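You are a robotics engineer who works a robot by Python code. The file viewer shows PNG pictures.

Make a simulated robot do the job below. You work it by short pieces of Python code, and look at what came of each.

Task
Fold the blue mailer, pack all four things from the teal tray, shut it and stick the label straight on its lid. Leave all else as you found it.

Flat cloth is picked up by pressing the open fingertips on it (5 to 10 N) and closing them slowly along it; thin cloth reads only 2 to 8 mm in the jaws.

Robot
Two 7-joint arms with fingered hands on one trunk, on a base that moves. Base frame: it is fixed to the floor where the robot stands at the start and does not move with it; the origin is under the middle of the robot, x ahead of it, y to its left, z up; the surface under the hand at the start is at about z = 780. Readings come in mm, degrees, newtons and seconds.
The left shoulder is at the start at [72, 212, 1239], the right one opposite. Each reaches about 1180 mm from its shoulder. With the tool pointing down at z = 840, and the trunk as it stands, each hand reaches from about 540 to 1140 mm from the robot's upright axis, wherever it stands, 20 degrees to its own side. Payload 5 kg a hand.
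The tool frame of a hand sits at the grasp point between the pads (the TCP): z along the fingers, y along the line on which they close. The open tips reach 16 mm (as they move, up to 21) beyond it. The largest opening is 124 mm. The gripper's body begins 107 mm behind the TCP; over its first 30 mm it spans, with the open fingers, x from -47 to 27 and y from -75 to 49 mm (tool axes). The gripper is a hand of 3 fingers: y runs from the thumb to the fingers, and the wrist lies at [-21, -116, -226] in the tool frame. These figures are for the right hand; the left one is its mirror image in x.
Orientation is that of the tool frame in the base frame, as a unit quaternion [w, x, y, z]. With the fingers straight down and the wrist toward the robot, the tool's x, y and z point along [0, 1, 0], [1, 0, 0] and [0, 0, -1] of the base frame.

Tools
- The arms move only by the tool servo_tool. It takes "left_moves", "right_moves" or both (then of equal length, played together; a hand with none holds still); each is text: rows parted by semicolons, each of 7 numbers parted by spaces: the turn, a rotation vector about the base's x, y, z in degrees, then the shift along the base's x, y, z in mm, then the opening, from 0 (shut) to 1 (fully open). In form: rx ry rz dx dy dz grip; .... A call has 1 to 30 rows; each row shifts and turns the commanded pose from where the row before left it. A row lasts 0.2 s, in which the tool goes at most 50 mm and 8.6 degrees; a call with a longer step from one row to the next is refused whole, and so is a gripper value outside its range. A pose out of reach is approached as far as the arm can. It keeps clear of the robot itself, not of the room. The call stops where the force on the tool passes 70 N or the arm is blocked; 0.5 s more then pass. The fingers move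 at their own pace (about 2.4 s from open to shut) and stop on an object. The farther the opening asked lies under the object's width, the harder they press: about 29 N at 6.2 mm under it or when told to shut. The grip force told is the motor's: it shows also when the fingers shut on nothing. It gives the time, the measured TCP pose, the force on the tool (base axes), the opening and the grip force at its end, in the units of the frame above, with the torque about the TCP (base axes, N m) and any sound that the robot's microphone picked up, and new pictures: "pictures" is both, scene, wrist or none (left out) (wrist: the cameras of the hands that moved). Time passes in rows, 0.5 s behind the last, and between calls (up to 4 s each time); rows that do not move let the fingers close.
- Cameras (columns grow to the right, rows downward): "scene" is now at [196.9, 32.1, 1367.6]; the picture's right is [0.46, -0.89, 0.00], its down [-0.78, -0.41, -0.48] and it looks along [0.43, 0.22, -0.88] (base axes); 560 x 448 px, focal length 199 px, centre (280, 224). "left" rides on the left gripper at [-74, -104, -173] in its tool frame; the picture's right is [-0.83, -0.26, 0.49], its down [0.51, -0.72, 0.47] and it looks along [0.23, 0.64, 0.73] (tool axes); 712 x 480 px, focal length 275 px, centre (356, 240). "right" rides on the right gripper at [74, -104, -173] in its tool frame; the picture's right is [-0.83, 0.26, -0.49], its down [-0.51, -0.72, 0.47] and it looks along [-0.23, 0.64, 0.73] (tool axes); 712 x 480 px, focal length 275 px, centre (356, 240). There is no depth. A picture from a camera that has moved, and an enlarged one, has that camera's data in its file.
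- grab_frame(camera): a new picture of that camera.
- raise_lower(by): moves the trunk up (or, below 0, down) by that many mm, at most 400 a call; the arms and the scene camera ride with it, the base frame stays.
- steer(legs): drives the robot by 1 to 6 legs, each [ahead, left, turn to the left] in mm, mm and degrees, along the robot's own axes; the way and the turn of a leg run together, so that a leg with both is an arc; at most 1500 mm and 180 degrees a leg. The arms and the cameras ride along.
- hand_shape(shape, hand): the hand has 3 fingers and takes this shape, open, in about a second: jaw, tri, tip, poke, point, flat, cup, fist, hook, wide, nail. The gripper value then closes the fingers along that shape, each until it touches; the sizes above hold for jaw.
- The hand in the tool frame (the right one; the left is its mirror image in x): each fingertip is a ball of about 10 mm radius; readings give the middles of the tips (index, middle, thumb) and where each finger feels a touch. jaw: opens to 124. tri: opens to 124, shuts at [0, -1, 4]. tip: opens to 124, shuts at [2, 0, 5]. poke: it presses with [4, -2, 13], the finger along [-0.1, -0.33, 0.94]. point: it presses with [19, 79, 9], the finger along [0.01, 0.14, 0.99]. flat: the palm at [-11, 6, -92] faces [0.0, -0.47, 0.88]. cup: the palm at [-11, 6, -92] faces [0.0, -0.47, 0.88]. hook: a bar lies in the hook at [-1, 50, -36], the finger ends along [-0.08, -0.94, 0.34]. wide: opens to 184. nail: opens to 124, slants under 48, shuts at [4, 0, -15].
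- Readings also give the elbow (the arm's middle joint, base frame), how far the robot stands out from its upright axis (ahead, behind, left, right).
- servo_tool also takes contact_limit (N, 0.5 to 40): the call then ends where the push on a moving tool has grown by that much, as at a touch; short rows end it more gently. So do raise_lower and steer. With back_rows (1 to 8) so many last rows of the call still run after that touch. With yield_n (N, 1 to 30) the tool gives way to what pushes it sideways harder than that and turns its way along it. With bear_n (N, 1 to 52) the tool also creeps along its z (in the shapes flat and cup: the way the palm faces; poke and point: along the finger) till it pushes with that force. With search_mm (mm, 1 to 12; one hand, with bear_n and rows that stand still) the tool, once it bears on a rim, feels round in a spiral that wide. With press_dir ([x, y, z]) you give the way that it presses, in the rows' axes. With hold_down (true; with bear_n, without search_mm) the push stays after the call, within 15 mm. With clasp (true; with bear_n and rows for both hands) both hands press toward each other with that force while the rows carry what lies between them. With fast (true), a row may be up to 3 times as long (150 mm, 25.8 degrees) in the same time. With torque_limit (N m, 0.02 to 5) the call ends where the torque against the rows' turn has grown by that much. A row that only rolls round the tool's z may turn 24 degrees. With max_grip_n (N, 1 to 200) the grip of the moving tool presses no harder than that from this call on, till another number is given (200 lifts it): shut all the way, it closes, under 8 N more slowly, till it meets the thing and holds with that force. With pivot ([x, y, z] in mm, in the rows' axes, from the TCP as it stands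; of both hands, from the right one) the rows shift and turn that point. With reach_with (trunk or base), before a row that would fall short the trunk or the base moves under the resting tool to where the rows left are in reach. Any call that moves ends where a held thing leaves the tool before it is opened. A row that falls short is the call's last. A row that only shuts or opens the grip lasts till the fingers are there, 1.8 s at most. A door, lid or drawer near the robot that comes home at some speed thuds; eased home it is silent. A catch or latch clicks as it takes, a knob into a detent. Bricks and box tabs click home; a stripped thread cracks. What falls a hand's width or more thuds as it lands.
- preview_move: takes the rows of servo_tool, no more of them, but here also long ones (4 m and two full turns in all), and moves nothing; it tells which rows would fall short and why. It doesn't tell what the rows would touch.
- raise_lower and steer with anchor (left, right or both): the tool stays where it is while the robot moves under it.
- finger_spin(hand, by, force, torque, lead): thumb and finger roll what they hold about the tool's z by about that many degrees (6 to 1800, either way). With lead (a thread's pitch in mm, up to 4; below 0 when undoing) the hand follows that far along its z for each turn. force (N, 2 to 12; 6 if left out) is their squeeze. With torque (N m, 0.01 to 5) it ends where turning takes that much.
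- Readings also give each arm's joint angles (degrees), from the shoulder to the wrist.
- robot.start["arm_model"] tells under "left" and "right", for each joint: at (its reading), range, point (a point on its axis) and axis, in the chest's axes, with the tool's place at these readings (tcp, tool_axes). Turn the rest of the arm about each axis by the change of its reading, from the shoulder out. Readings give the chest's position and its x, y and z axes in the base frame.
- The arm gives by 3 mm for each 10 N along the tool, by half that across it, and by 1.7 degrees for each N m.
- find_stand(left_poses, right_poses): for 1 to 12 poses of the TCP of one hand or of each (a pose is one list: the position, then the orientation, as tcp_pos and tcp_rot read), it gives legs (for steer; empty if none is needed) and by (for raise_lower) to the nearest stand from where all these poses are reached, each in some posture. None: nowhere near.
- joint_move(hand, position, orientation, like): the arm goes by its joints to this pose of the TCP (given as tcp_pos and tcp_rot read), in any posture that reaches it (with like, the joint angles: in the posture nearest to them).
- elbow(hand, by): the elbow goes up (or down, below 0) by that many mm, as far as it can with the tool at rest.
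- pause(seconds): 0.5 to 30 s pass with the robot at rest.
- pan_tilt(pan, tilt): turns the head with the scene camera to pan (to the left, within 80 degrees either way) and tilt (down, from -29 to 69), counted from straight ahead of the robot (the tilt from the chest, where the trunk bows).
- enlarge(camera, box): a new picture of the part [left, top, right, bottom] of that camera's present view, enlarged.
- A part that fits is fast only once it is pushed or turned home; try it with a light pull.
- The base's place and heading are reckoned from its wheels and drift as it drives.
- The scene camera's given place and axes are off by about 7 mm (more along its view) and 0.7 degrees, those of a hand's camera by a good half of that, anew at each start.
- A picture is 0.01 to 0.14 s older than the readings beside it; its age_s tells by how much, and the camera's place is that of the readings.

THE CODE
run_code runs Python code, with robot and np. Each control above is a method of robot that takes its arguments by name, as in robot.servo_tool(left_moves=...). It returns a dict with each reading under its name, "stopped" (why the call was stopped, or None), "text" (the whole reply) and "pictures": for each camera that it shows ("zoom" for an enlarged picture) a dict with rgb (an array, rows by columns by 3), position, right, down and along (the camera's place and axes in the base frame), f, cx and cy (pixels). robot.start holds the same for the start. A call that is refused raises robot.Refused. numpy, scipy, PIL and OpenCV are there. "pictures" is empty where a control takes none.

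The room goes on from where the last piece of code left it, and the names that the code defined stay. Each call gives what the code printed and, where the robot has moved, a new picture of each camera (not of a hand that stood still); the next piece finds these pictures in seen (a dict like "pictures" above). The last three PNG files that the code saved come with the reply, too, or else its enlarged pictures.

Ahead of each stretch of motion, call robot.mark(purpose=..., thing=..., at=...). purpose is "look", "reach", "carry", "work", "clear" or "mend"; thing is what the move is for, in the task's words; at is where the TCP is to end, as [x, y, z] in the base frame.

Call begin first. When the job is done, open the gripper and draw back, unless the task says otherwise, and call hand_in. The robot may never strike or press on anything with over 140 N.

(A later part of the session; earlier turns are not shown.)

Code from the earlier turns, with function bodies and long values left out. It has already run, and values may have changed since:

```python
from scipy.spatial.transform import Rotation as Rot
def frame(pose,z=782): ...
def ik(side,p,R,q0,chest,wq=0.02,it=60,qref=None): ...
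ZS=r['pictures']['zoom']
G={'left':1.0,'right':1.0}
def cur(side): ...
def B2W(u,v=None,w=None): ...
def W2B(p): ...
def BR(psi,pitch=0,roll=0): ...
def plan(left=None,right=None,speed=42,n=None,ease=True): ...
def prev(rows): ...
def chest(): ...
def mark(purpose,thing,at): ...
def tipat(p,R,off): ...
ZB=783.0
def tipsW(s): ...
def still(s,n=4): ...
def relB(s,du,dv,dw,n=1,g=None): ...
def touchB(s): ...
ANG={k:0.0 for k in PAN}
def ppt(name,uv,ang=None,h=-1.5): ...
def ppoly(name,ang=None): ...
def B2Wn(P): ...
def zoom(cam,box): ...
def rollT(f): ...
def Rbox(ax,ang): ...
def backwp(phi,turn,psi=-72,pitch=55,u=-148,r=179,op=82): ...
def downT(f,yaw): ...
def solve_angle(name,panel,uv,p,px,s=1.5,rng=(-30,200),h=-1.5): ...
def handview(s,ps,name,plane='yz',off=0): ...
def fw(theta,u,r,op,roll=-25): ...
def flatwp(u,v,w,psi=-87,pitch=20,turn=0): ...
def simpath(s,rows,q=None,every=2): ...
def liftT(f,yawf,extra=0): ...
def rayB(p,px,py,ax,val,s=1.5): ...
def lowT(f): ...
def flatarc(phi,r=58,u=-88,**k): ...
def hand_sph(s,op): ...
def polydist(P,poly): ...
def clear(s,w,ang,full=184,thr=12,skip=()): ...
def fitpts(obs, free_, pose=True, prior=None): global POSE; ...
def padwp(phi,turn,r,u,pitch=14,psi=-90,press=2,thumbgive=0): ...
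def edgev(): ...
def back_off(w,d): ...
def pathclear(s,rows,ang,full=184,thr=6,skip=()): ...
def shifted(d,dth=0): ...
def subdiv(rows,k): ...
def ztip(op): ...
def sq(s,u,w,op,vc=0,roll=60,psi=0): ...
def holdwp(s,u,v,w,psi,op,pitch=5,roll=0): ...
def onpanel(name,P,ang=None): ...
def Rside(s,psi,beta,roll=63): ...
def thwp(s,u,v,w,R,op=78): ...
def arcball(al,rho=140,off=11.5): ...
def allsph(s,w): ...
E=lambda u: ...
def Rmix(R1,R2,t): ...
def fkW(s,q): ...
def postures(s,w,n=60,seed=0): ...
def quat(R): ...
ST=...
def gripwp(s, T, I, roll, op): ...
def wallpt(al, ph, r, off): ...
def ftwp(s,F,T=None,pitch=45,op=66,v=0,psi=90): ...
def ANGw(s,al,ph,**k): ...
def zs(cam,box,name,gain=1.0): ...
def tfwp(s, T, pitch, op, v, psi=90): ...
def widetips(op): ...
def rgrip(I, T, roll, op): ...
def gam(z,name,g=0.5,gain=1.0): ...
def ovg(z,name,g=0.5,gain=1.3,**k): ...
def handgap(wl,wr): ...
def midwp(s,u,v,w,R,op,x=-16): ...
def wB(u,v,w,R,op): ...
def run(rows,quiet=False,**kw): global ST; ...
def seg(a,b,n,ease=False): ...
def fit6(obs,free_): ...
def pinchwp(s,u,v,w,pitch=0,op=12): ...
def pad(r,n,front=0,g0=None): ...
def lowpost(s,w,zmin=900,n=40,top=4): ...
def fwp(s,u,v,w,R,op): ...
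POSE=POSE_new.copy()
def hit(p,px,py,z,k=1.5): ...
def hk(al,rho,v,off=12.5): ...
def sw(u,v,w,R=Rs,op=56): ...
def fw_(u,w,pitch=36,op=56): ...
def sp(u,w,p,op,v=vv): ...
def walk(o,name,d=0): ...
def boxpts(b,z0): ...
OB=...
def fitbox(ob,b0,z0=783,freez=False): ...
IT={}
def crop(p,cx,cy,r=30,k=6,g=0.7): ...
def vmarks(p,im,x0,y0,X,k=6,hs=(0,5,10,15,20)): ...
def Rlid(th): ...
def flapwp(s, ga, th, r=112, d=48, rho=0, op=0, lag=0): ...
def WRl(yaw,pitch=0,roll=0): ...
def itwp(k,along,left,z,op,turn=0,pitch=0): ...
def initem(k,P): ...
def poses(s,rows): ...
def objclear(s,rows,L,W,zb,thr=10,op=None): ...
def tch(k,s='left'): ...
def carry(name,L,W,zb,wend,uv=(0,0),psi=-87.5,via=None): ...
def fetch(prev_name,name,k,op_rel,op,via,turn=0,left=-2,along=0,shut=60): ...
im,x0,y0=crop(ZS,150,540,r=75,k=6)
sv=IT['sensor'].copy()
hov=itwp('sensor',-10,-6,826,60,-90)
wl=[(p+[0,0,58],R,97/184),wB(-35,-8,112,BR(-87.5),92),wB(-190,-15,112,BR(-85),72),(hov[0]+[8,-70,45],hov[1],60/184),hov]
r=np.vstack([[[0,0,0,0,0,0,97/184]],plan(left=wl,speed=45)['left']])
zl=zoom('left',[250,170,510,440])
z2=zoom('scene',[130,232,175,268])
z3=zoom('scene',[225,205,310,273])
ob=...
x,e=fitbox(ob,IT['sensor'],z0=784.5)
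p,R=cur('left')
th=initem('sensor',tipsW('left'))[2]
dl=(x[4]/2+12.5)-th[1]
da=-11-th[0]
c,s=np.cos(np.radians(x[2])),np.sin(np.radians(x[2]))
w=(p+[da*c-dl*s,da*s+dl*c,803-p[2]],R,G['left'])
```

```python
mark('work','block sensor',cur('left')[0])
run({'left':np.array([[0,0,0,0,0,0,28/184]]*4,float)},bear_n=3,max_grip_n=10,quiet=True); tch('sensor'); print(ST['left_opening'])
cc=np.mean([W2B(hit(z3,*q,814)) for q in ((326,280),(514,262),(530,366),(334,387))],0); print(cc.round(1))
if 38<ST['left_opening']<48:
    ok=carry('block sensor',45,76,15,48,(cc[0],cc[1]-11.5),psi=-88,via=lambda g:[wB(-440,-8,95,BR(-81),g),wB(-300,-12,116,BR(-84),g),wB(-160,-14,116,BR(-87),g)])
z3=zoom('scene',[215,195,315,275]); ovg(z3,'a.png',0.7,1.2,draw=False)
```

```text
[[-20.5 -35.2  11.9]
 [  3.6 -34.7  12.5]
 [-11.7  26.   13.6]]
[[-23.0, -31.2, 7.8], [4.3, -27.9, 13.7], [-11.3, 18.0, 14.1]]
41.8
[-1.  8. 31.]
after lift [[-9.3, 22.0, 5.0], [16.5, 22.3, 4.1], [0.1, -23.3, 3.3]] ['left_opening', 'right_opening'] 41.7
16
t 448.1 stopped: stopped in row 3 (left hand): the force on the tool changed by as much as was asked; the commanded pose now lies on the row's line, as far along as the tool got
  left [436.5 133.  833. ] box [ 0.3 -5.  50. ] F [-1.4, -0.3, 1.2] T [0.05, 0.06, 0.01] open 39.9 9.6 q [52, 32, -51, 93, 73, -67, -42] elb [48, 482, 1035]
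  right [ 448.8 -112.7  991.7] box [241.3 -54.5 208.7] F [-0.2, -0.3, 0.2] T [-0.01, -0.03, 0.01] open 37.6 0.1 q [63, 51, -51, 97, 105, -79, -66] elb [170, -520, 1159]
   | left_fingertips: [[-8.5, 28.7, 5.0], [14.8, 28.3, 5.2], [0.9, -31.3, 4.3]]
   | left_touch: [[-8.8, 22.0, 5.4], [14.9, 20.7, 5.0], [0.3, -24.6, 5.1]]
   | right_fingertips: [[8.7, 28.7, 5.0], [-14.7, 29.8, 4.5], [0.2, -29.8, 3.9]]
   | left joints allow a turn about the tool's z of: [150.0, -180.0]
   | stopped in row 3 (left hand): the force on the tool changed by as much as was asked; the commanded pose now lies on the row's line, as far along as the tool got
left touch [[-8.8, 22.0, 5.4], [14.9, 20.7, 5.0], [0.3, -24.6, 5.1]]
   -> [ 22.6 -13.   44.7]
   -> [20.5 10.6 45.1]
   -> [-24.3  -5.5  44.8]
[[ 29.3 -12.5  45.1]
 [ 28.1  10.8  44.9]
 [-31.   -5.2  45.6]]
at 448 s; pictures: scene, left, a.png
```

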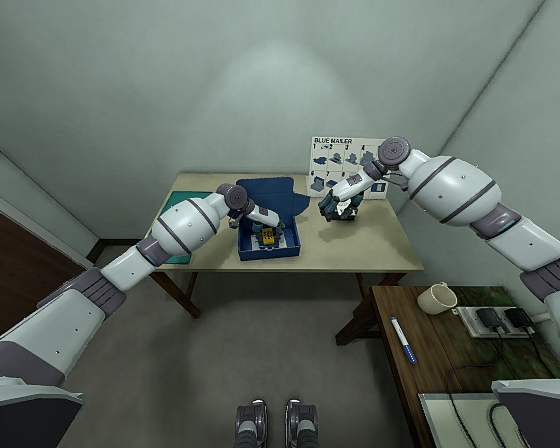

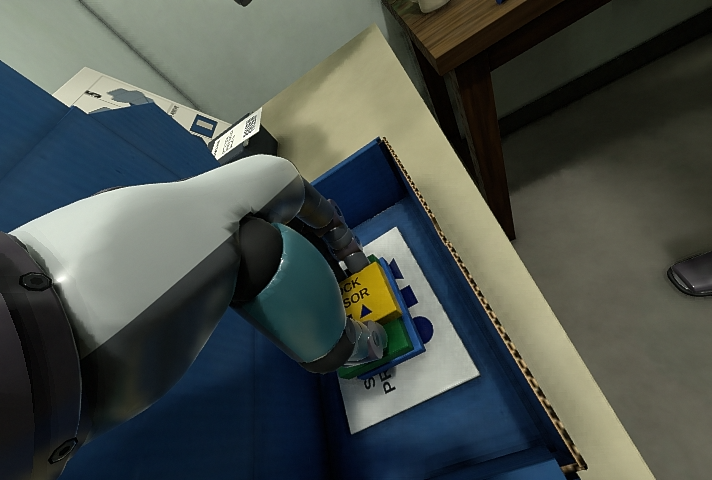

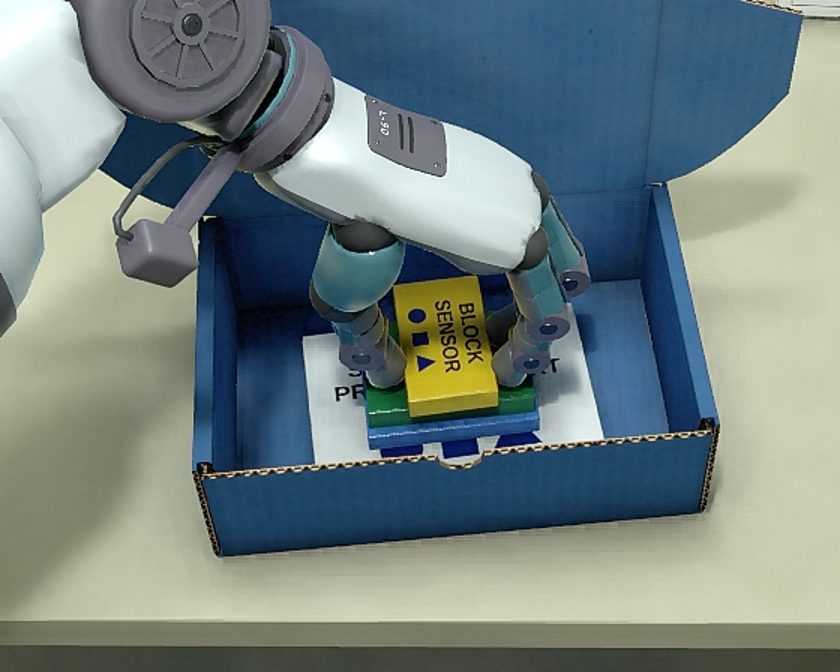

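```python
ANG.update(lid=0,tuck=0,fL=0,fR=0)
def FW(s,ga,th,op=0,r=105,d=48,rho=6,dn=0): 
    w=flapwp(s,ga,th,r=r,d=d,rho=rho,op=op); return (w[0]+dn*w[1][:,1],w[1],w[2])
def A_(ga,th,tk=0): return dict(ANG,fL=ga,fR=ga,lid=th,tuck=tk)
print(B2Wn(ppt('fR',(177.6,272),A_(90,0))).round(), W2B(B2Wn(ppt('fR',(177.6,272),A_(90,0)))).round(), W2B(B2Wn(ppt('fL',(-177.6,272),A_(90,50)))).round())
for s in ('right','left'):
    q=np.array(ST[s+'_joint angles'],float)
    for ga,th,op in ((99,55,3),(99,28,3),(99,0,3),(60,0,3),(30,0,3),(15,0,3)):
        w=FW(s,ga,th,op); q,e,pts=ik(s,w[0],w[1],q,chest(),it=200)
        print(s,ga,th,W2B(w[0]).round(),q.round().astype(int).tolist(),round(e,1),'elb',pts[3].round().astype(int).tolist(),clear(s,w,A_(ga,th),thr=14,skip=('fL','fR'))[:5])
    w=FW(s,15,0,40,dn=-9); print('  open',clear(s,w,A_(0,0),thr=14)[:6])
for ga,th in ((15,0),(60,0),(99,0),(99,55)): print(handgap(FW('left',ga,th,3),FW('right',ga,th,3)))
```

```text
[476.  30. 977.] [110.   8. 194.] [-110.  -58.   99.]
right 99 55 [102. -40. 100.] [24, 42, -42, 117, 27, -23, -53] 0.0 elb [5, -492, 993] [(8, 'Ttip', 'iR'), (8, 'Ttip', 'sR'), (9, 'Ttip', 'oR'), (12, 'Tip', 'oR'), (12, 'Tip', 'sR')]
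right 99 28 [102. -17. 150.] [45, 43, -47, 116, 54, -50, -46] 0.0 elb [124, -479, 1054] []
right 99 0 [102.  28. 185.] [63, 35, -50, 96, 79, -73, -44] 0.1 elb [224, -404, 1102] []
right 60 0 [134.  34. 185.] [71, 31, -56, 80, 97, -91, -86] 0.0 elb [264, -369, 1141] []
right 30 0 [151.  52. 185.] [80, 26, -67, 66, 102, -105, -116] 0.0 elb [303, -319, 1190] []
right 15 0 [156.  64. 185.] [85, 22, -75, 60, 103, -110, -132] 0.1 elb [319, -289, 1218] []
  open []
left 99 55 [-102.  -40.  100.] [15, 45, -35, 122, 3, -26, -31] 0.0 elb [-206, 538, 999] [(8, 'Ttip', 'iL'), (8, 'Ttip', 'sL'), (9, 'Ttip', 'oL'), (12, 'Tip', 'oL'), (12, 'Tip', 'sL')]
left 99 28 [-102.  -17.  150.] [41, 52, -46, 122, 44, -47, -29] 0.0 elb [-85, 596, 1085] []
left 99 0 [-102.   28.  185.] [59, 46, -49, 104, 78, -67, -34] 0.0 elb [22, 574, 1123] []
left 60 0 [-134.   34.  185.] [66, 43, -53, 89, 98, -85, -79] 0.0 elb [65, 558, 1145] []
left 30 0 [-151.   52.  185.] [75, 38, -62, 77, 103, -101, -108] 0.0 elb [119, 530, 1178] []
left 15 0 [-156.   64.  185.] [80, 35, -69, 71, 104, -107, -123] 0.0 elb [147, 512, 1202] []
  open []
(240.8, 'Mpip', 'Mpip')
(149.9, 'Mpip', 'Mpip')
(90.4, 'Imcp', 'Imcp')
(90.4, 'Imcp', 'Imcp')
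at 448 s; pictures: none, as the robot has not moved
```

```python
C,eu,ev=frame(POSE,ZB); up=np.array([0,0,1.])
pL,RL=cur('left')
gR=FW('right',15,0,40,dn=-10); gL=FW('left',15,0,40,dn=-10)
preR=(gR[0]+30*eu+42*up,gR[1],gR[2]); preL=(gL[0]-30*eu+42*up,gL[1],gL[2])
G['left']=56/184
wl=[(pL+[0,0,45],RL,56/184),wB(-45,-14,120,BR(-88),52),wB(-165,-12,185,BR(-98),44),wB(-210,40,236,BR(-135,0,3),40),preL,gL]
wr=[wB(225,20,236,BR(130,2,-3),40),preR,gR]
rl=plan(left=wl,speed=40)['left']; rl=np.vstack([[[0,0,0,0,0,1.5,56/184]],rl]); rl[1,5]-=1.5
n=len(rl); rr=plan(right=wr,n=n-4)['right']; rr=np.vstack([still('right',n-len(rr))['right'],rr])
print(n,len(rr))
pathclear('left',rl,ANG,thr=12); print('--'); pathclear('right',rr,ANG,thr=12)
simpath('left',rl,every=4); simpath('right',rr,every=4)
rows={'left':rl,'right':rr}; prev(rows)
```

```text
19 19
--
0 [52, 32, -51, 93, 73, -67, -42] 0.0 elb [47, 483, 1038] wr [424, 251, 1060]
4 [54, 42, -46, 101, 83, -74, -45] 0.0 elb [20, 549, 1086] wr [401, 333, 1152]
8 [61, 47, -45, 95, 97, -87, -68] 0.0 elb [23, 581, 1136] wr [431, 424, 1211]
12 [73, 44, -54, 82, 104, -102, -96] 0.0 elb [81, 566, 1184] wr [502, 439, 1244]
16 [82, 37, -67, 71, 105, -111, -123] 0.0 elb [142, 526, 1221] wr [565, 394, 1236]
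18 [79, 33, -66, 69, 102, -109, -124] 0.0 elb [151, 504, 1195] wr [572, 366, 1195]
0 [63, 51, -51, 97, 105, -79, -66] 0.0 elb [175, -518, 1160] wr [512, -234, 1206]
4 [64, 50, -52, 95, 105, -82, -69] 0.0 elb [185, -508, 1161] wr [524, -227, 1209]
8 [75, 40, -59, 82, 107, -96, -89] 0.0 elb [250, -439, 1184] wr [598, -169, 1232]
12 [84, 32, -69, 69, 108, -106, -111] 0.0 elb [297, -370, 1222] wr [648, -100, 1239]
16 [89, 24, -78, 59, 106, -111, -134] 0.0 elb [325, -300, 1249] wr [674, -28, 1229]
18 [87, 21, -77, 57, 104, -110, -134] 0.0 elb [323, -280, 1227] wr [668, -4, 1195]
19 rows: every row is in reach
left fingertips at the last pose, as now bent (base frame): [[444.0, 301.0, 963.0], [456.0, 280.0, 965.0], [501.0, 322.0, 965.0]]
right fingertips at the last pose, as now bent (base frame): [[523.0, -9.0, 964.0], [524.0, 15.0, 967.0], [582.0, -1.0, 966.0]]
at 448 s; pictures: scene
```

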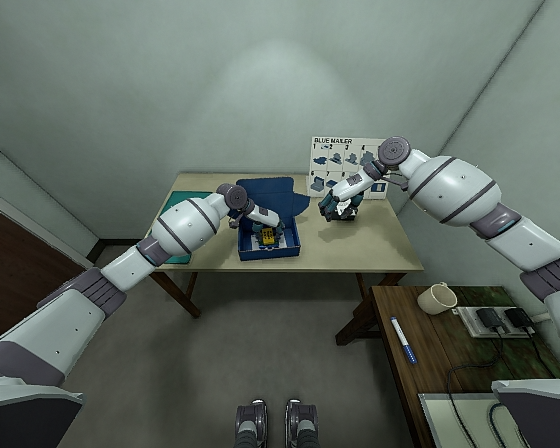

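```python
mark('clear','block sensor',pL+[0,0,70])
run({k:v[:4] for k,v in rows.items()},quiet=True,max_grip_n=200)
mark('reach','side flaps of the lid',gR[0])
run({k:v[4:] for k,v in rows.items()})
print(W2B(tipsW('left')).round(1)); print(W2B(tipsW('right')).round(1))
z1=zoom('scene',[195,160,345,280]); ovg(z1,'a.png',0.7,1.2,draw=True,only=['lid','fL','fR','tuck','F'])
```

```text
t 454.3 stopped: None
  left [473.9 307.6 968.6] box [-159.4   74.9  185.6] F [-0.9, -0.3, 0.6] T [-0.03, 0.0, -0.01] open 40.0 0.1 q [84, 34, -76, 68, 108, -105, -125] elb [156, 510, 1227]
  right [552.   -1.3 969.1] box [159.2  73.3 186.1] F [0.4, -0.4, 0.9] T [-0.02, 0.01, -0.03] open 38.1 0.1 q [89, 22, -83, 57, 108, -107, -135] elb [326, -284, 1246]
   | left_fingertips: [[-9.7, 29.8, 4.8], [15.4, 29.8, 5.3], [0.6, -31.4, 3.7]]
   | right_fingertips: [[8.7, 28.7, 5.0], [-14.7, 29.8, 4.5], [1.0, -30.4, 4.3]]
   | left joints allow a turn about the tool's z of: [60.0, -280.0]
   | right joints allow a turn about the tool's z of: [290.0, -40.0]
[[-160.6   43.7  179.9]
 [-136.4   50.1  182. ]
 [-166.5  105.5  181.9]]
[[159.7  43.5 180.1]
 [136.9  48.4 183.1]
 [167.6 102.5 181.8]]
at 454 s; pictures: scene, right, left, a.png
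```

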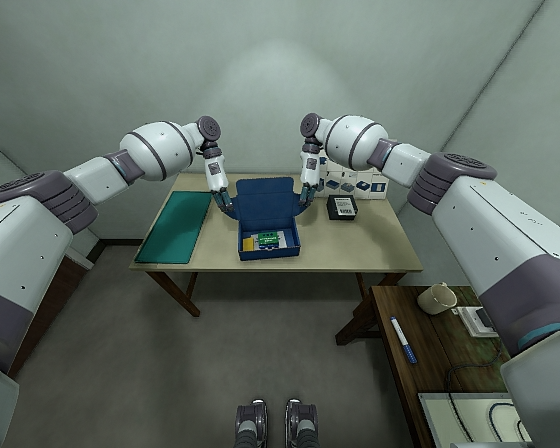

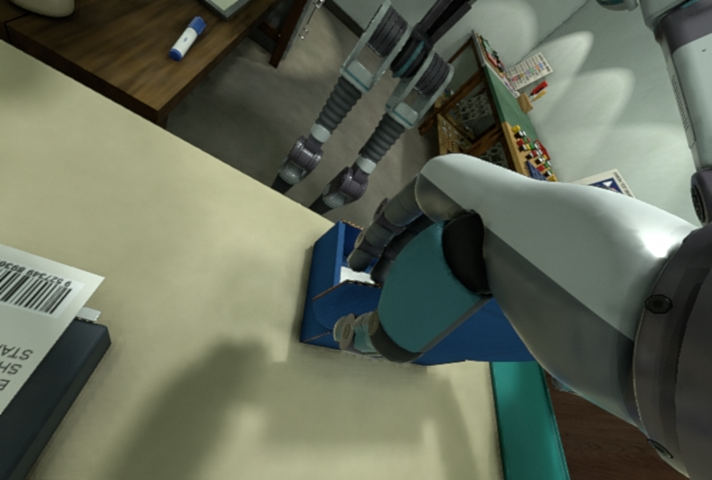

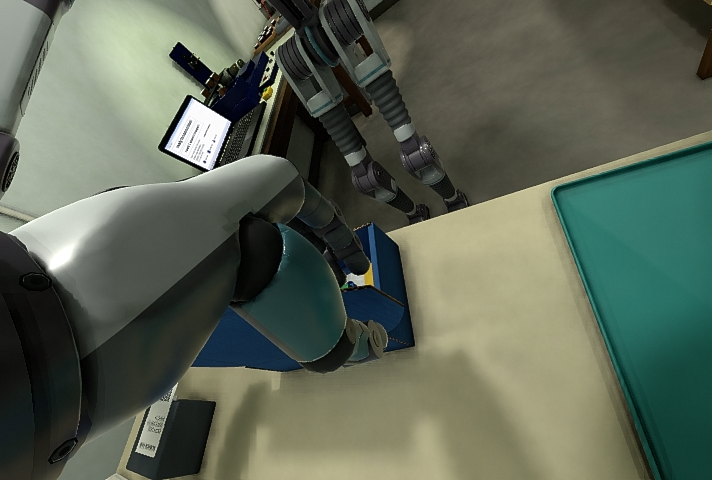

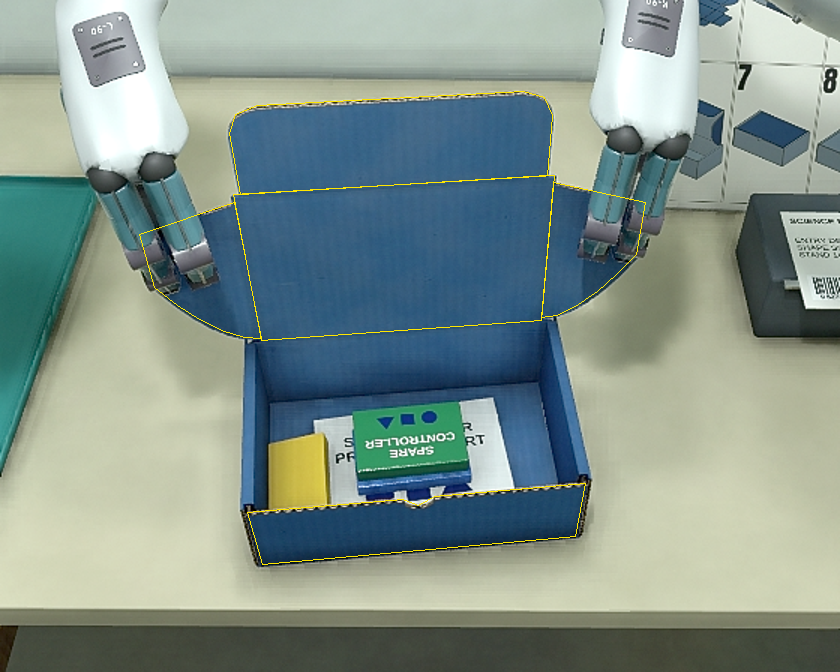

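```python
z3=zoom('scene',[232,222,277,258]); ovg(z3,'a.png',0.7,1.2,draw=False)
zl=zoom('left',[330,225,420,315]); ovg(zl,'b.png',0.7,1.2,draw=False)
zr=zoom('right',[310,220,400,310]); ovg(zr,'c.png',0.7,1.2,draw=False)
```

```text
at 454 s; pictures: a.png, b.png, c.png
```

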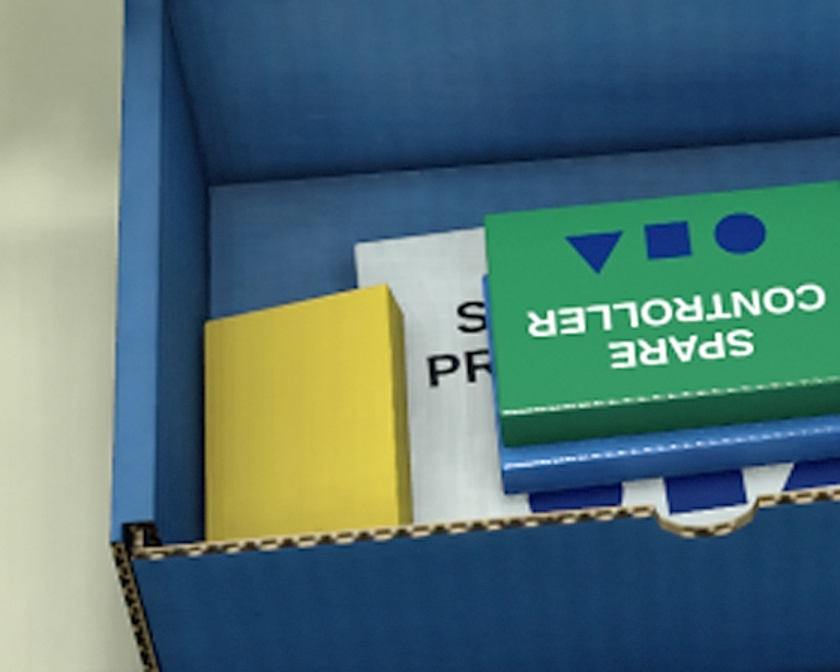

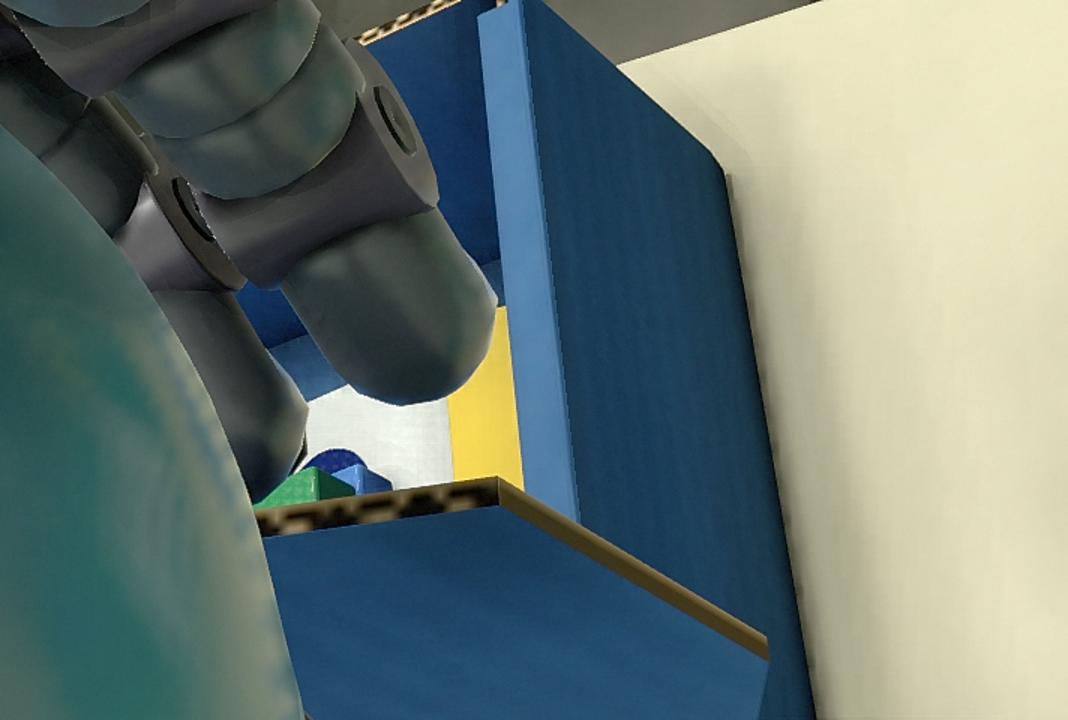

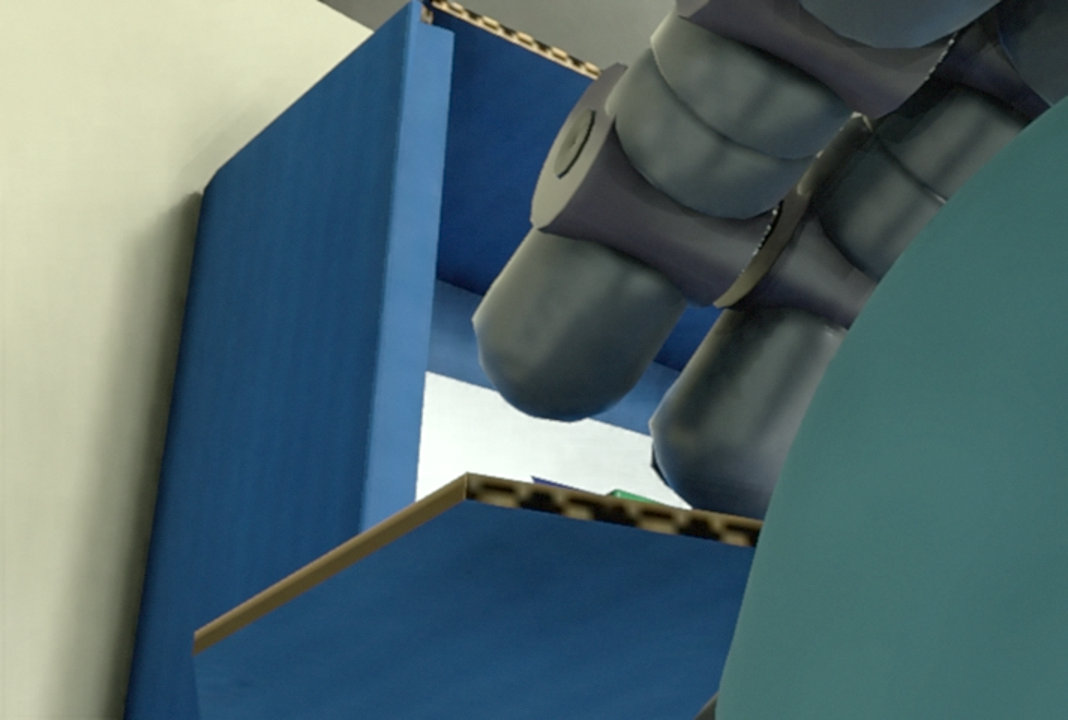

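```python
for nm,q,z in (('far left top',(206,323),783+12),('far right top',(387,285),783+20.5),('far right bottom',(405,318),783+8.5),('left top near',(207,540),783+12),('right top near',(400,528),783+20.5),('floor corner',(210,186),783),('report corner',(355,244),789.5)):
    print(nm,W2B(hit(z3,*q,z)).round(1))
print('left cam: right top edge',[W2B(hit(zl,*q,803.5)).round(1) for q in ((447,400),(454,480))],'near edge',W2B(hit(zl,502,307,800)).round(1))
print('flap shut',W2B(B2Wn(ppoly('fL',A_(90,90)))).round(0).tolist())
print('tuck shut',W2B(B2Wn(ppoly('tuck',A_(90,90,90)))).round(0).tolist())
```

```text
far left top [-111.4   23.8   12. ]
far right top [-68.1  24.4  20.5]
far right bottom [-64.9  23.2   8.5]
left top near [-110.8  -37.    12. ]
right top near [-66.8 -43.7  20.5]
floor corner [-112.3   74.7    0. ]
report corner [-76.5  48.1   6.5]
left cam: right top edge [array([-63.5, -35.2,  20.5]), array([-63.7, -18.1,  20.5])] near edge [-75.9 -52.9  17. ]
flap shut [[-110.0, 73.0, 76.0], [-110.0, 71.0, 64.0], [-110.0, 63.0, 50.0], [-110.0, 47.0, 34.0], [-110.0, 30.0, 21.0], [-110.0, 10.0, 8.0], [-110.0, -42.0, 8.0], [-110.0, -66.0, 76.0]]
tuck shut [[-104.0, -73.0, 76.0], [104.0, -73.0, 76.0], [104.0, -73.0, 25.0], [98.0, -73.0, 10.0], [84.0, -73.0, 4.0], [-84.0, -73.0, 4.0], [-98.0, -73.0, 10.0], [-104.0, -73.0, 25.0]]
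at 454 s; pictures: none, as the robot has not moved
```

```python
def thw(u,v,w,R,op,s='left'):
    z=np.interp(op,[0,110,124,147,165,184],[4,4,2,-3.5,-11,-19]); return (tipat(B2W(u,v,w),R,[0,-op/2-11,z]),R,op/184)
Rs=BR(-128,0); 
wl=[preL,wB(-175,-10,228,BR(-152),80),thw(-110,-5,150,BR(-134),150),thw(-90,-14,85,Rs,182),thw(-90,-14,34,Rs,182)]
rl=plan(left=wl,n=17)['left']; print(rl[:,6].round(2)*184)
pathclear('left',rl,ANG,thr=12); simpath('left',rl,every=4)
print(clear('left',thw(-68,-14,29,Rs,182),ANG,thr=16,skip=('base',)), handgap(thw(-68,-14,29,Rs,182),gR), W2B(wl[-1][0]))
```

```text
[ 40.48  40.48  51.52  62.56  73.6   84.64  95.68 108.56 119.6  130.64
 141.68 152.72 163.76 174.8  182.16 182.16 182.16]
0 [85, 36, -76, 69, 109, -106, -125] 0.0 elb [152, 520, 1235] wr [571, 376, 1210]
4 [82, 44, -72, 86, 111, -102, -104] 0.0 elb [103, 567, 1231] wr [500, 369, 1237]
8 [74, 41, -68, 93, 106, -92, -88] 0.0 elb [96, 551, 1180] wr [463, 304, 1190]
12 [67, 37, -68, 95, 98, -81, -76] 0.0 elb [94, 521, 1127] wr [437, 241, 1119]
16 [62, 34, -70, 89, 93, -75, -78] 0.0 elb [85, 494, 1085] wr [430, 222, 1024]
[(14, 'palm', 'F'), (15, 'wrist', 'tuck'), (16, 'Tbase', 'F'), (16, 'wrist', 'lid')] (122.4, 'cuff', 'Mdip') [ -9.62290313 -76.79747048  15.84210526]
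at 454 s; pictures: none, as the robot has not moved
```

```python
mark('mend','block sensor',wl[-1][0])
a=(*cur('right'),G['right']); w=FW('right',15,0,0)
r2=seg(a,w,5); r2[:,6]=0
rr=np.vstack([still('right',8)['right'],r2,np.zeros((len(rl)-13,7))])
run({'left':rl,'right':rr})
print(W2B(tipsW('left')).round(1)); touchB('right'); print(W2B(tipsW('right')).round(1))
z3=zoom('scene',[215,195,315,275]); ovg(z3,'a.png',0.7,1.2,draw=False)
```

```text
t 458.2 stopped: None
  left [363.4 118.4 802.3] box [ -3.8 -79.4  19.3] F [-1.9, -8.3, 16.5] T [1.39, -0.76, -0.21] open 146.1 0.1 q [70, 35, -82, 90, 96, -67, -76] elb [111, 502, 1132]
  right [ 5.407e+02 -5.000e-01  9.668e+02] box [155.6  62.5 183.8] F [-1.0, 3.4, -0.5] T [0.0, 0.03, 0.06] open 2.6 29.2 q [89, 22, -83, 59, 109, -107, -134] elb [324, -288, 1242]
   | left_fingertips: [[-8.8, 79.6, -1.3], [16.0, 80.0, -0.5], [4.1, -85.6, -5.0]]
   | left_touch: [-, -, [5.6, -94.5, 2.0]]
   | right_fingertips: [[4.0, 4.0, 2.9], [-15.5, 6.0, 3.4], [-1.3, -12.0, 2.2]]
   | right_touch: [[3.6, -1.8, 2.2], [-16.4, -0.1, 4.3], [-1.3, -4.5, 2.8]]
   | left joints allow a turn about the tool's z of: [130.0, -170.0]
   | right joints allow a turn about the tool's z of: [290.0, -50.0]
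[[  53.3 -135.5   16.7]
 [  68.9 -116.2   16. ]
 [ -68.4  -23.6   28.5]]
right touch [[3.6, -1.8, 2.2], [-16.4, -0.1, 4.3], [-1.3, -4.5, 2.8]]
   -> [159.3  63.4 181.2]
   -> [139.4  66.9 181.3]
   -> [155.2  67.3 181.1]
[[158.1  57.7 180.5]
 [138.8  60.8 182.1]
 [157.2  74.5 181.7]]
at 459 s; pictures: scene, right, left, a.png
```

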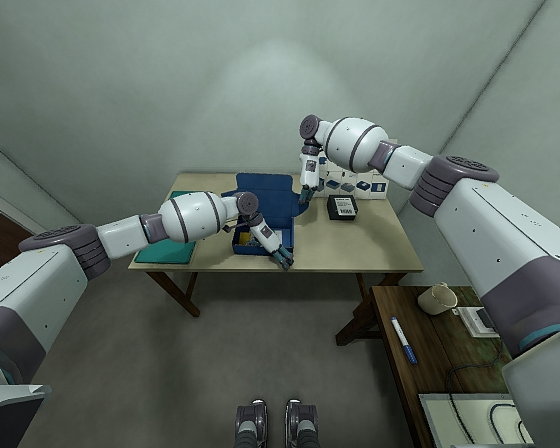

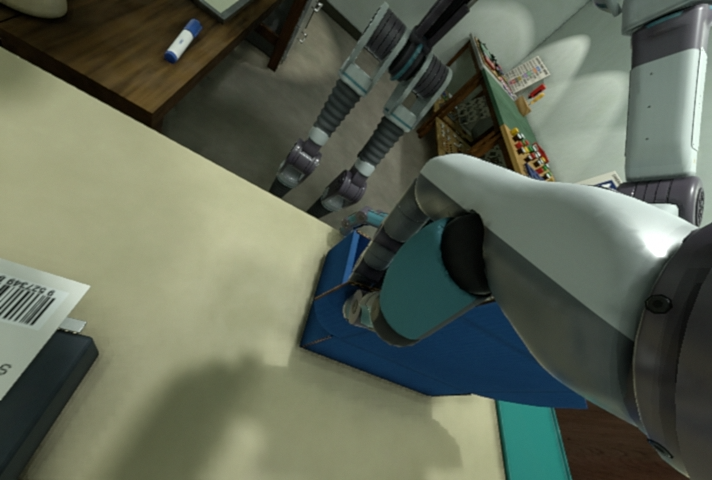

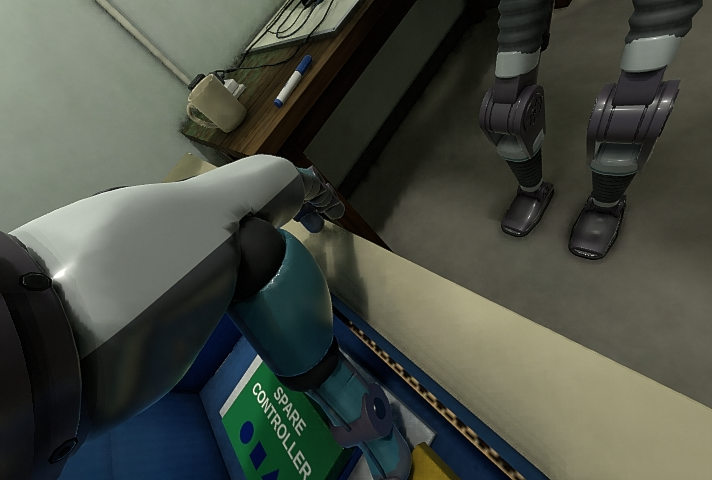

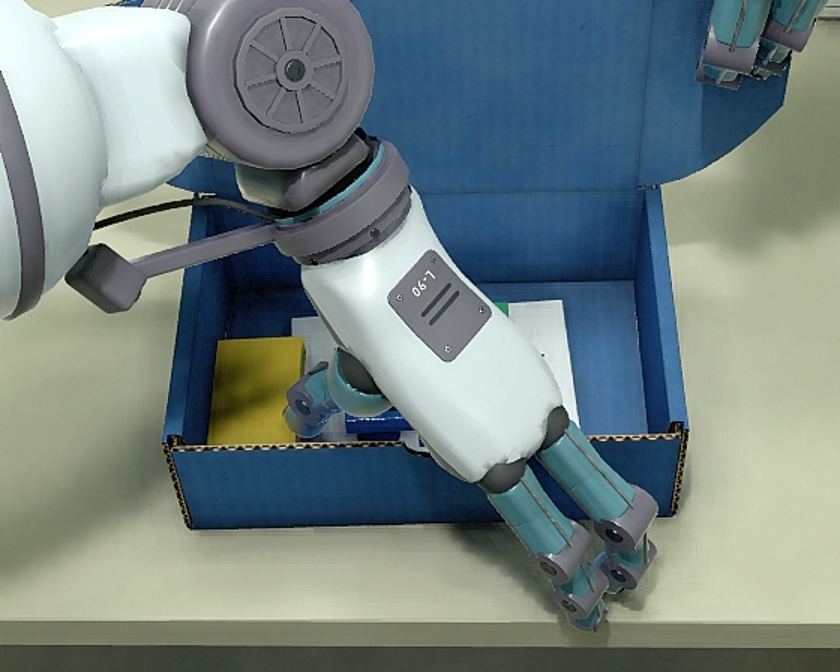

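```python
mark('mend','block sensor',cur('left')[0]+[0,0,8])
r=np.array([[0,0,0,0,0,7,G['left']]]*2+[[0,0,0,0,0,0,1.0]],float)
run({'left':r})
print(W2B(tipsW('left')).round(1))
z3=zoom('scene',[215,195,315,275]); ovg(z3,'a.png',0.7,1.2,draw=False)
```

```text
t 459.9 stopped: None
  left [365.4 123.7 809.4] box [ -8.5 -76.2  26.4] F [0.2, 0.1, -0.9] T [0.03, 0.03, -0.01] open 183.0 0.2 q [70, 35, -80, 90, 99, -68, -78] elb [108, 510, 1130]
  right [543.4  -1.3 968. ] box [157.1  64.9 185. ] F [1.3, -1.0, -0.8] T [-0.05, -0.03, 0.04] open 1.5 29.1 q [89, 23, -83, 59, 109, -107, -133] elb [325, -290, 1244]
   | left_fingertips: [[-9.3, 101.5, -18.7], [14.6, 101.1, -18.0], [-0.4, -102.6, -20.2]]
   | right_fingertips: [[4.0, 4.0, 2.9], [-15.5, 6.0, 3.4], [-2.2, -11.7, 2.3]]
   | right_touch: [[3.4, -2.8, 2.9], [-14.6, -1.3, 3.3], [-0.8, -5.0, 3.1]]
   | left joints allow a turn about the tool's z of: [130.0, -170.0]
[[  65.7 -146.2   44.7]
 [  80.1 -127.2   44. ]
 [ -89.4  -13.2   47. ]]
at 460 s; pictures: scene, left, a.png
```

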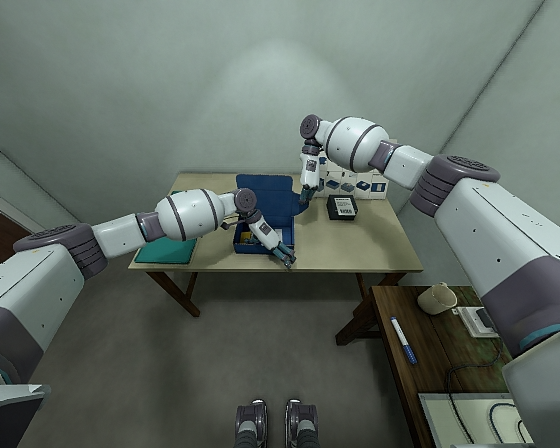

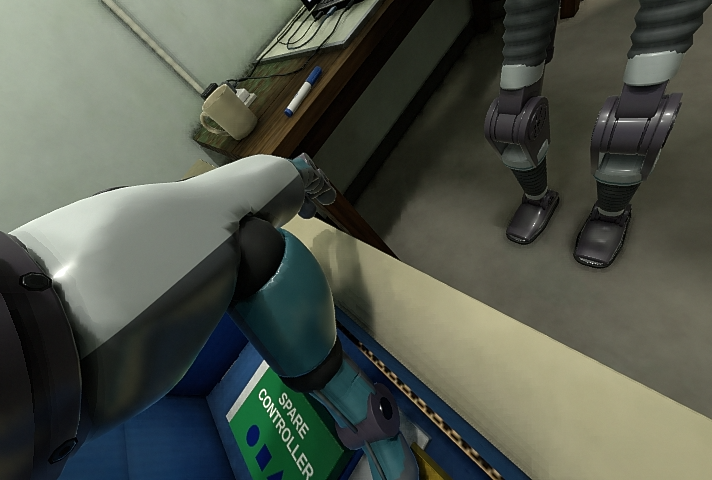

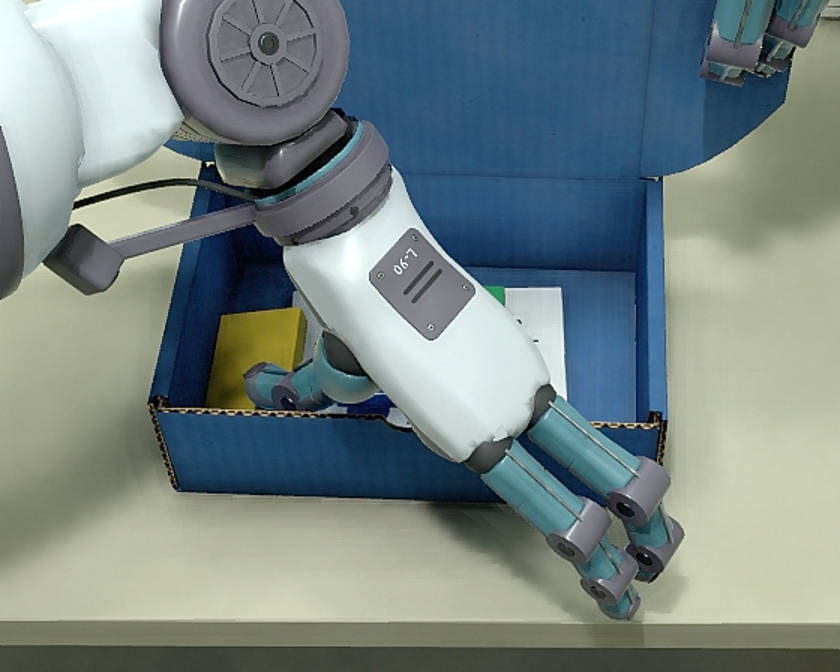

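```python
obs=[(z3,160,410,'F',(-117.3,-153.8)),(z3,180,490,'F',(-117.3,-76.3)),(z3,656,426,'F',(117.3,-153.8)),(z3,640,177,'lid',(109.5,154)),(z3,210,170,'B',(-117.3,154)),(z3,635,271,'base',(112.3,74.8))]
fitpts(obs[:5],['F'])
print('floor corner',W2B(hit(z3,635,271,783)).round(1))
for nm,q,z in (('far left top',(221,314),783+12),('far right top',(300,308),783+20.5),('left top near',(207,406),783+12),('report far right',(561,288),789.5),('controller far right',(504,287),814)):
    print(nm,W2B(hit(z3,*q,z)).round(1))
print(W2B(tipsW('left')).round(1)); touchB('right')
ovg(z3,'a.png',0.7,1.2,only=['F','B','oL','oR','lid'])
print(clear('left',(*cur('left'),1.0),ANG,thr=25,skip=('base',)))
```

```text
pose [459.  151.3   6.5] {'F': 87.2} res [1.2 1.8 0.8 1.3 2.2]
floor corner [112.3  76.1   0. ]
far left top [-112.2   27.    12. ]
far right top [-68.7  26.2  20.5]
left top near [-110.3  -33.2   12. ]
report far right [70.8 56.9  6.5]
controller far right [40.2 36.6 31. ]
[[  99.9 -155.3   44.7]
 [ 111.6 -134.4   44. ]
 [ -72.   -45.    47. ]]
right touch [[3.4, -2.8, 2.9], [-14.6, -1.3, 3.3], [-0.8, -5.0, 3.1]]
   -> [164.6  68.9 181.8]
   -> [146.6  69.6 183.2]
   -> [160.7  71.6 182. ]
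[(17, 'Tbase', 'F'), (17, 'Tip', 'F'), (17, 'Tmcp', 'F'), (23, 'Ttip', 'F')]
at 460 s; pictures: a.png
```

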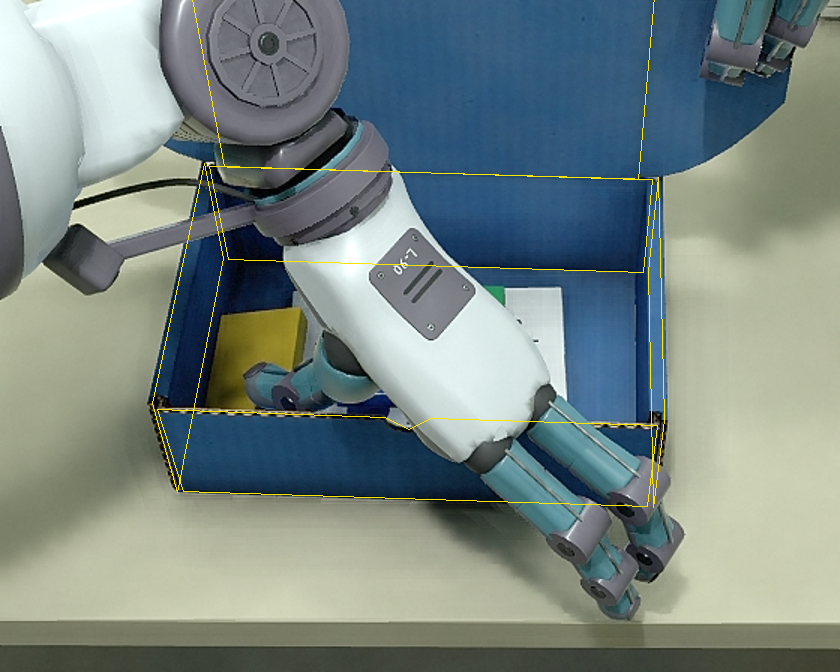

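```python
p,R=cur('left'); off=np.array([-0.4,-102.6,-20.2])
w1=(B2W(-89,-12,40)-R@off,R,1.0); w2=(B2W(-89,-12,30.5)-R@off,R,1.0)
print(clear('left',w2,ANG,thr=16,skip=('base',)))
mark('mend','block sensor',w2[0])
run(plan(left=[w1,w2],n=4),quiet=True); print(W2B(tipsW('left'))[2].round(1))
run(still('left',3),bear_n=3); touchB('left'); print(W2B(tipsW('left'))[2].round(1))
```

```text
[(-1, 'Mpip', 'F'), (8, 'Mdip', 'F'), (12, 'Mtip', 'F'), (13, 'wrist', 'tuck'), (14, 'Ttip', 'iL'), (14, 'wrist', 'lid'), (16, 'palm', 'F')]
[-89.1 -13.6  32.1]
t 462.4 stopped: None
  left [395.4 144.  792.1] box [  0.1 -64.    9.1] F [-0.3, 0.5, 0.6] T [0.04, -0.03, -0.02] open 183.0 0.0 q [70, 34, -80, 83, 101, -70, -83] elb [116, 500, 1126]
  right [543.2  -1.2 968.1] box [161.1  66.3 185.1] F [-0.9, -0.7, -0.1] T [-0.03, 0.03, 0.04] open 0.3 28.4 q [89, 23, -83, 59, 109, -107, -133] elb [325, -290, 1244]
   | left_mean force: [-0.12, -0.01, 0.1]
   | left_fingertips: [[-9.3, 101.5, -18.7], [14.6, 101.1, -18.0], [-0.4, -102.6, -20.2]]
   | right_mean force: [-0.3, 0.22, -0.14]
   | right_fingertips: [[12.4, 3.4, 3.4], [-15.5, 6.0, 3.4], [0.7, -12.4, 3.5]]
   | right_touch: [[11.1, -3.0, 3.9], [-14.7, 0.1, 4.5], [1.7, -4.8, 2.6]]
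   | left joints allow a turn about the tool's z of: [100.0, -180.0]
left touch None
[-88.8 -12.9  29.7]
at 463 s; pictures: scene, left
```

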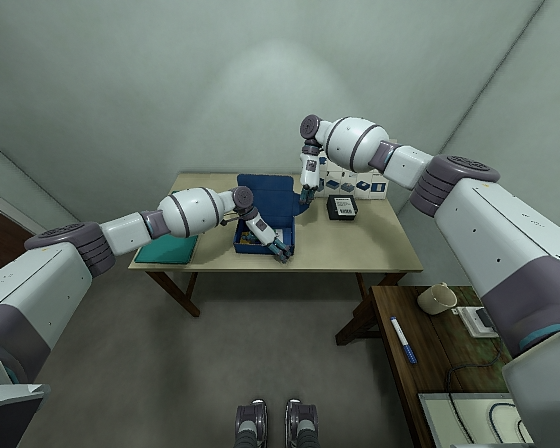

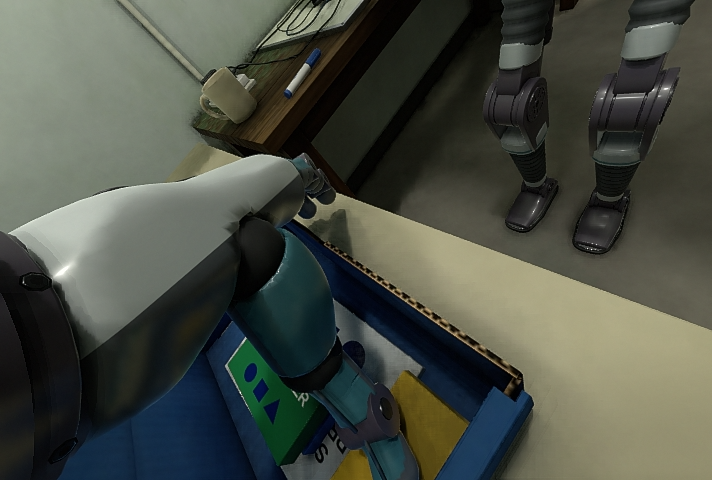

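```python
p,R=cur('left'); R2=Rot.from_euler('z',-6,degrees=True).as_matrix()@R
w1=(B2W(-89,-12.5,26.8)-R2@off,R2,1.0)
r=np.vstack([seg((p,R,1.0),w1,2),still('left',3)['left']])
run({'left':r},bear_n=3); touchB('left'); print(W2B(tipsW('left'))[2].round(1))
```

```text
t 463.9 stopped: None
  left [385.9 150.6 788.8] box [ -7.6 -72.7   5.8] F [-0.3, 1.1, 2.6] T [0.24, -0.12, 0.02] open 183.0 0.1 q [70, 34, -81, 83, 101, -72, -88] elb [119, 499, 1129]
  right [543.   -1.3 967.9] box [161.2  66.1 184.9] F [0.6, -1.1, 0.2] T [-0.04, 0.0, 0.02] open 0.3 29.4 q [89, 23, -83, 59, 109, -107, -133] elb [325, -290, 1244]
   | left_mean force: [-0.08, -0.14, 3.2]
   | left_fingertips: [[-9.3, 101.5, -18.7], [14.6, 101.1, -18.0], [-0.1, -104.2, -19.4]]
   | left_touch: [-, -, [0.8, -102.5, -10.9]]
   | right_mean force: [0.04, -0.29, 0.23]
   | right_fingertips: [[9.2, 4.3, 4.4], [-15.5, 6.0, 3.4], [0.7, -12.4, 3.5]]
   | right_touch: [[8.8, -2.9, 4.7], [-15.5, -1.1, 4.1], [1.5, -5.0, 2.1]]
   | left joints allow a turn about the tool's z of: [110.0, -230.0]
left touch [None, None, [0.8, -102.5, -10.9]]
   -> [-90.4 -12.6  18.1]
[-92.2 -12.4  26.6]
at 464 s; pictures: scene, left
```

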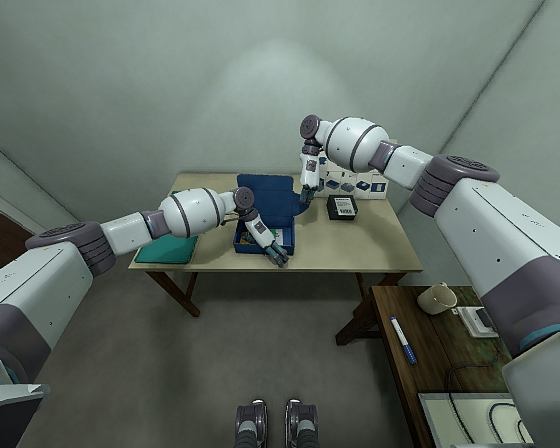

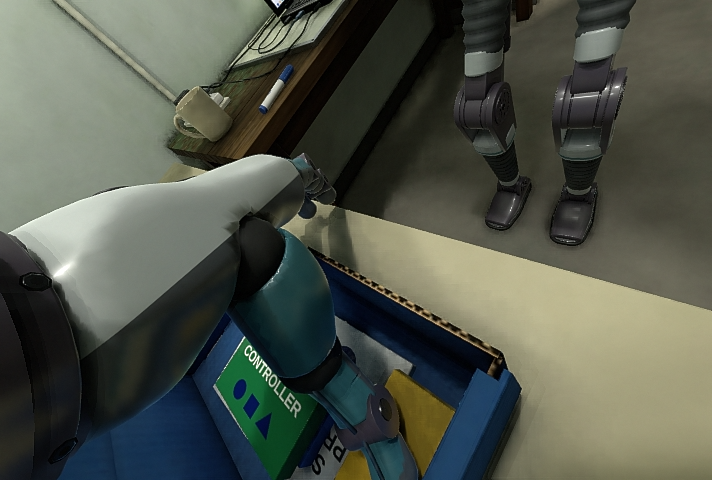

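```python
r=relB('left',22,5,2.4,7); mark('mend','block sensor',cur('left')[0]+r[:,3:6].sum(0))
run({'left':r},bear_n=3); touchB('left'); print(W2B(tipsW('left'))[2].round(1))
z3=zoom('scene',[215,195,315,275]); ovg(z3,'a.png',0.7,1.2,only=['F','B'])
```

```text
t 465.7 stopped: None
  left [394.  129.5 790. ] box [ 14.3 -67.1   7. ] F [-0.9, 1.7, 3.1] T [0.26, -0.14, 0.21] open 183.0 0.0 q [70, 31, -80, 81, 101, -73, -87] elb [130, 482, 1124]
  right [543.2  -1.5 967.9] box [161.4  66.3 184.9] F [-0.2, -1.2, 0.3] T [-0.01, 0.04, 0.03] open 0.5 28.6 q [89, 23, -83, 59, 109, -107, -133] elb [325, -290, 1244]
   | left_fingertips: [[-9.3, 101.5, -18.7], [14.6, 101.1, -18.0], [-0.4, -102.7, -19.3]]
   | left_touch: [-, -, [0.1, -101.9, -11.2]]
   | right_fingertips: [[9.2, 4.3, 4.4], [-15.1, 6.5, 3.5], [0.7, -12.4, 3.5]]
   | right_touch: [[8.2, -2.8, 3.4], [-15.0, -1.1, 3.2], [1.7, -4.8, 2.8]]
   | left joints allow a turn about the tool's z of: [80.0, -180.0]
left touch [None, None, [0.1, -101.9, -11.2]]
   -> [-68.3  -7.6  19.3]
[-69.2  -7.6  27.4]
at 466 s; pictures: scene, left, a.png
```

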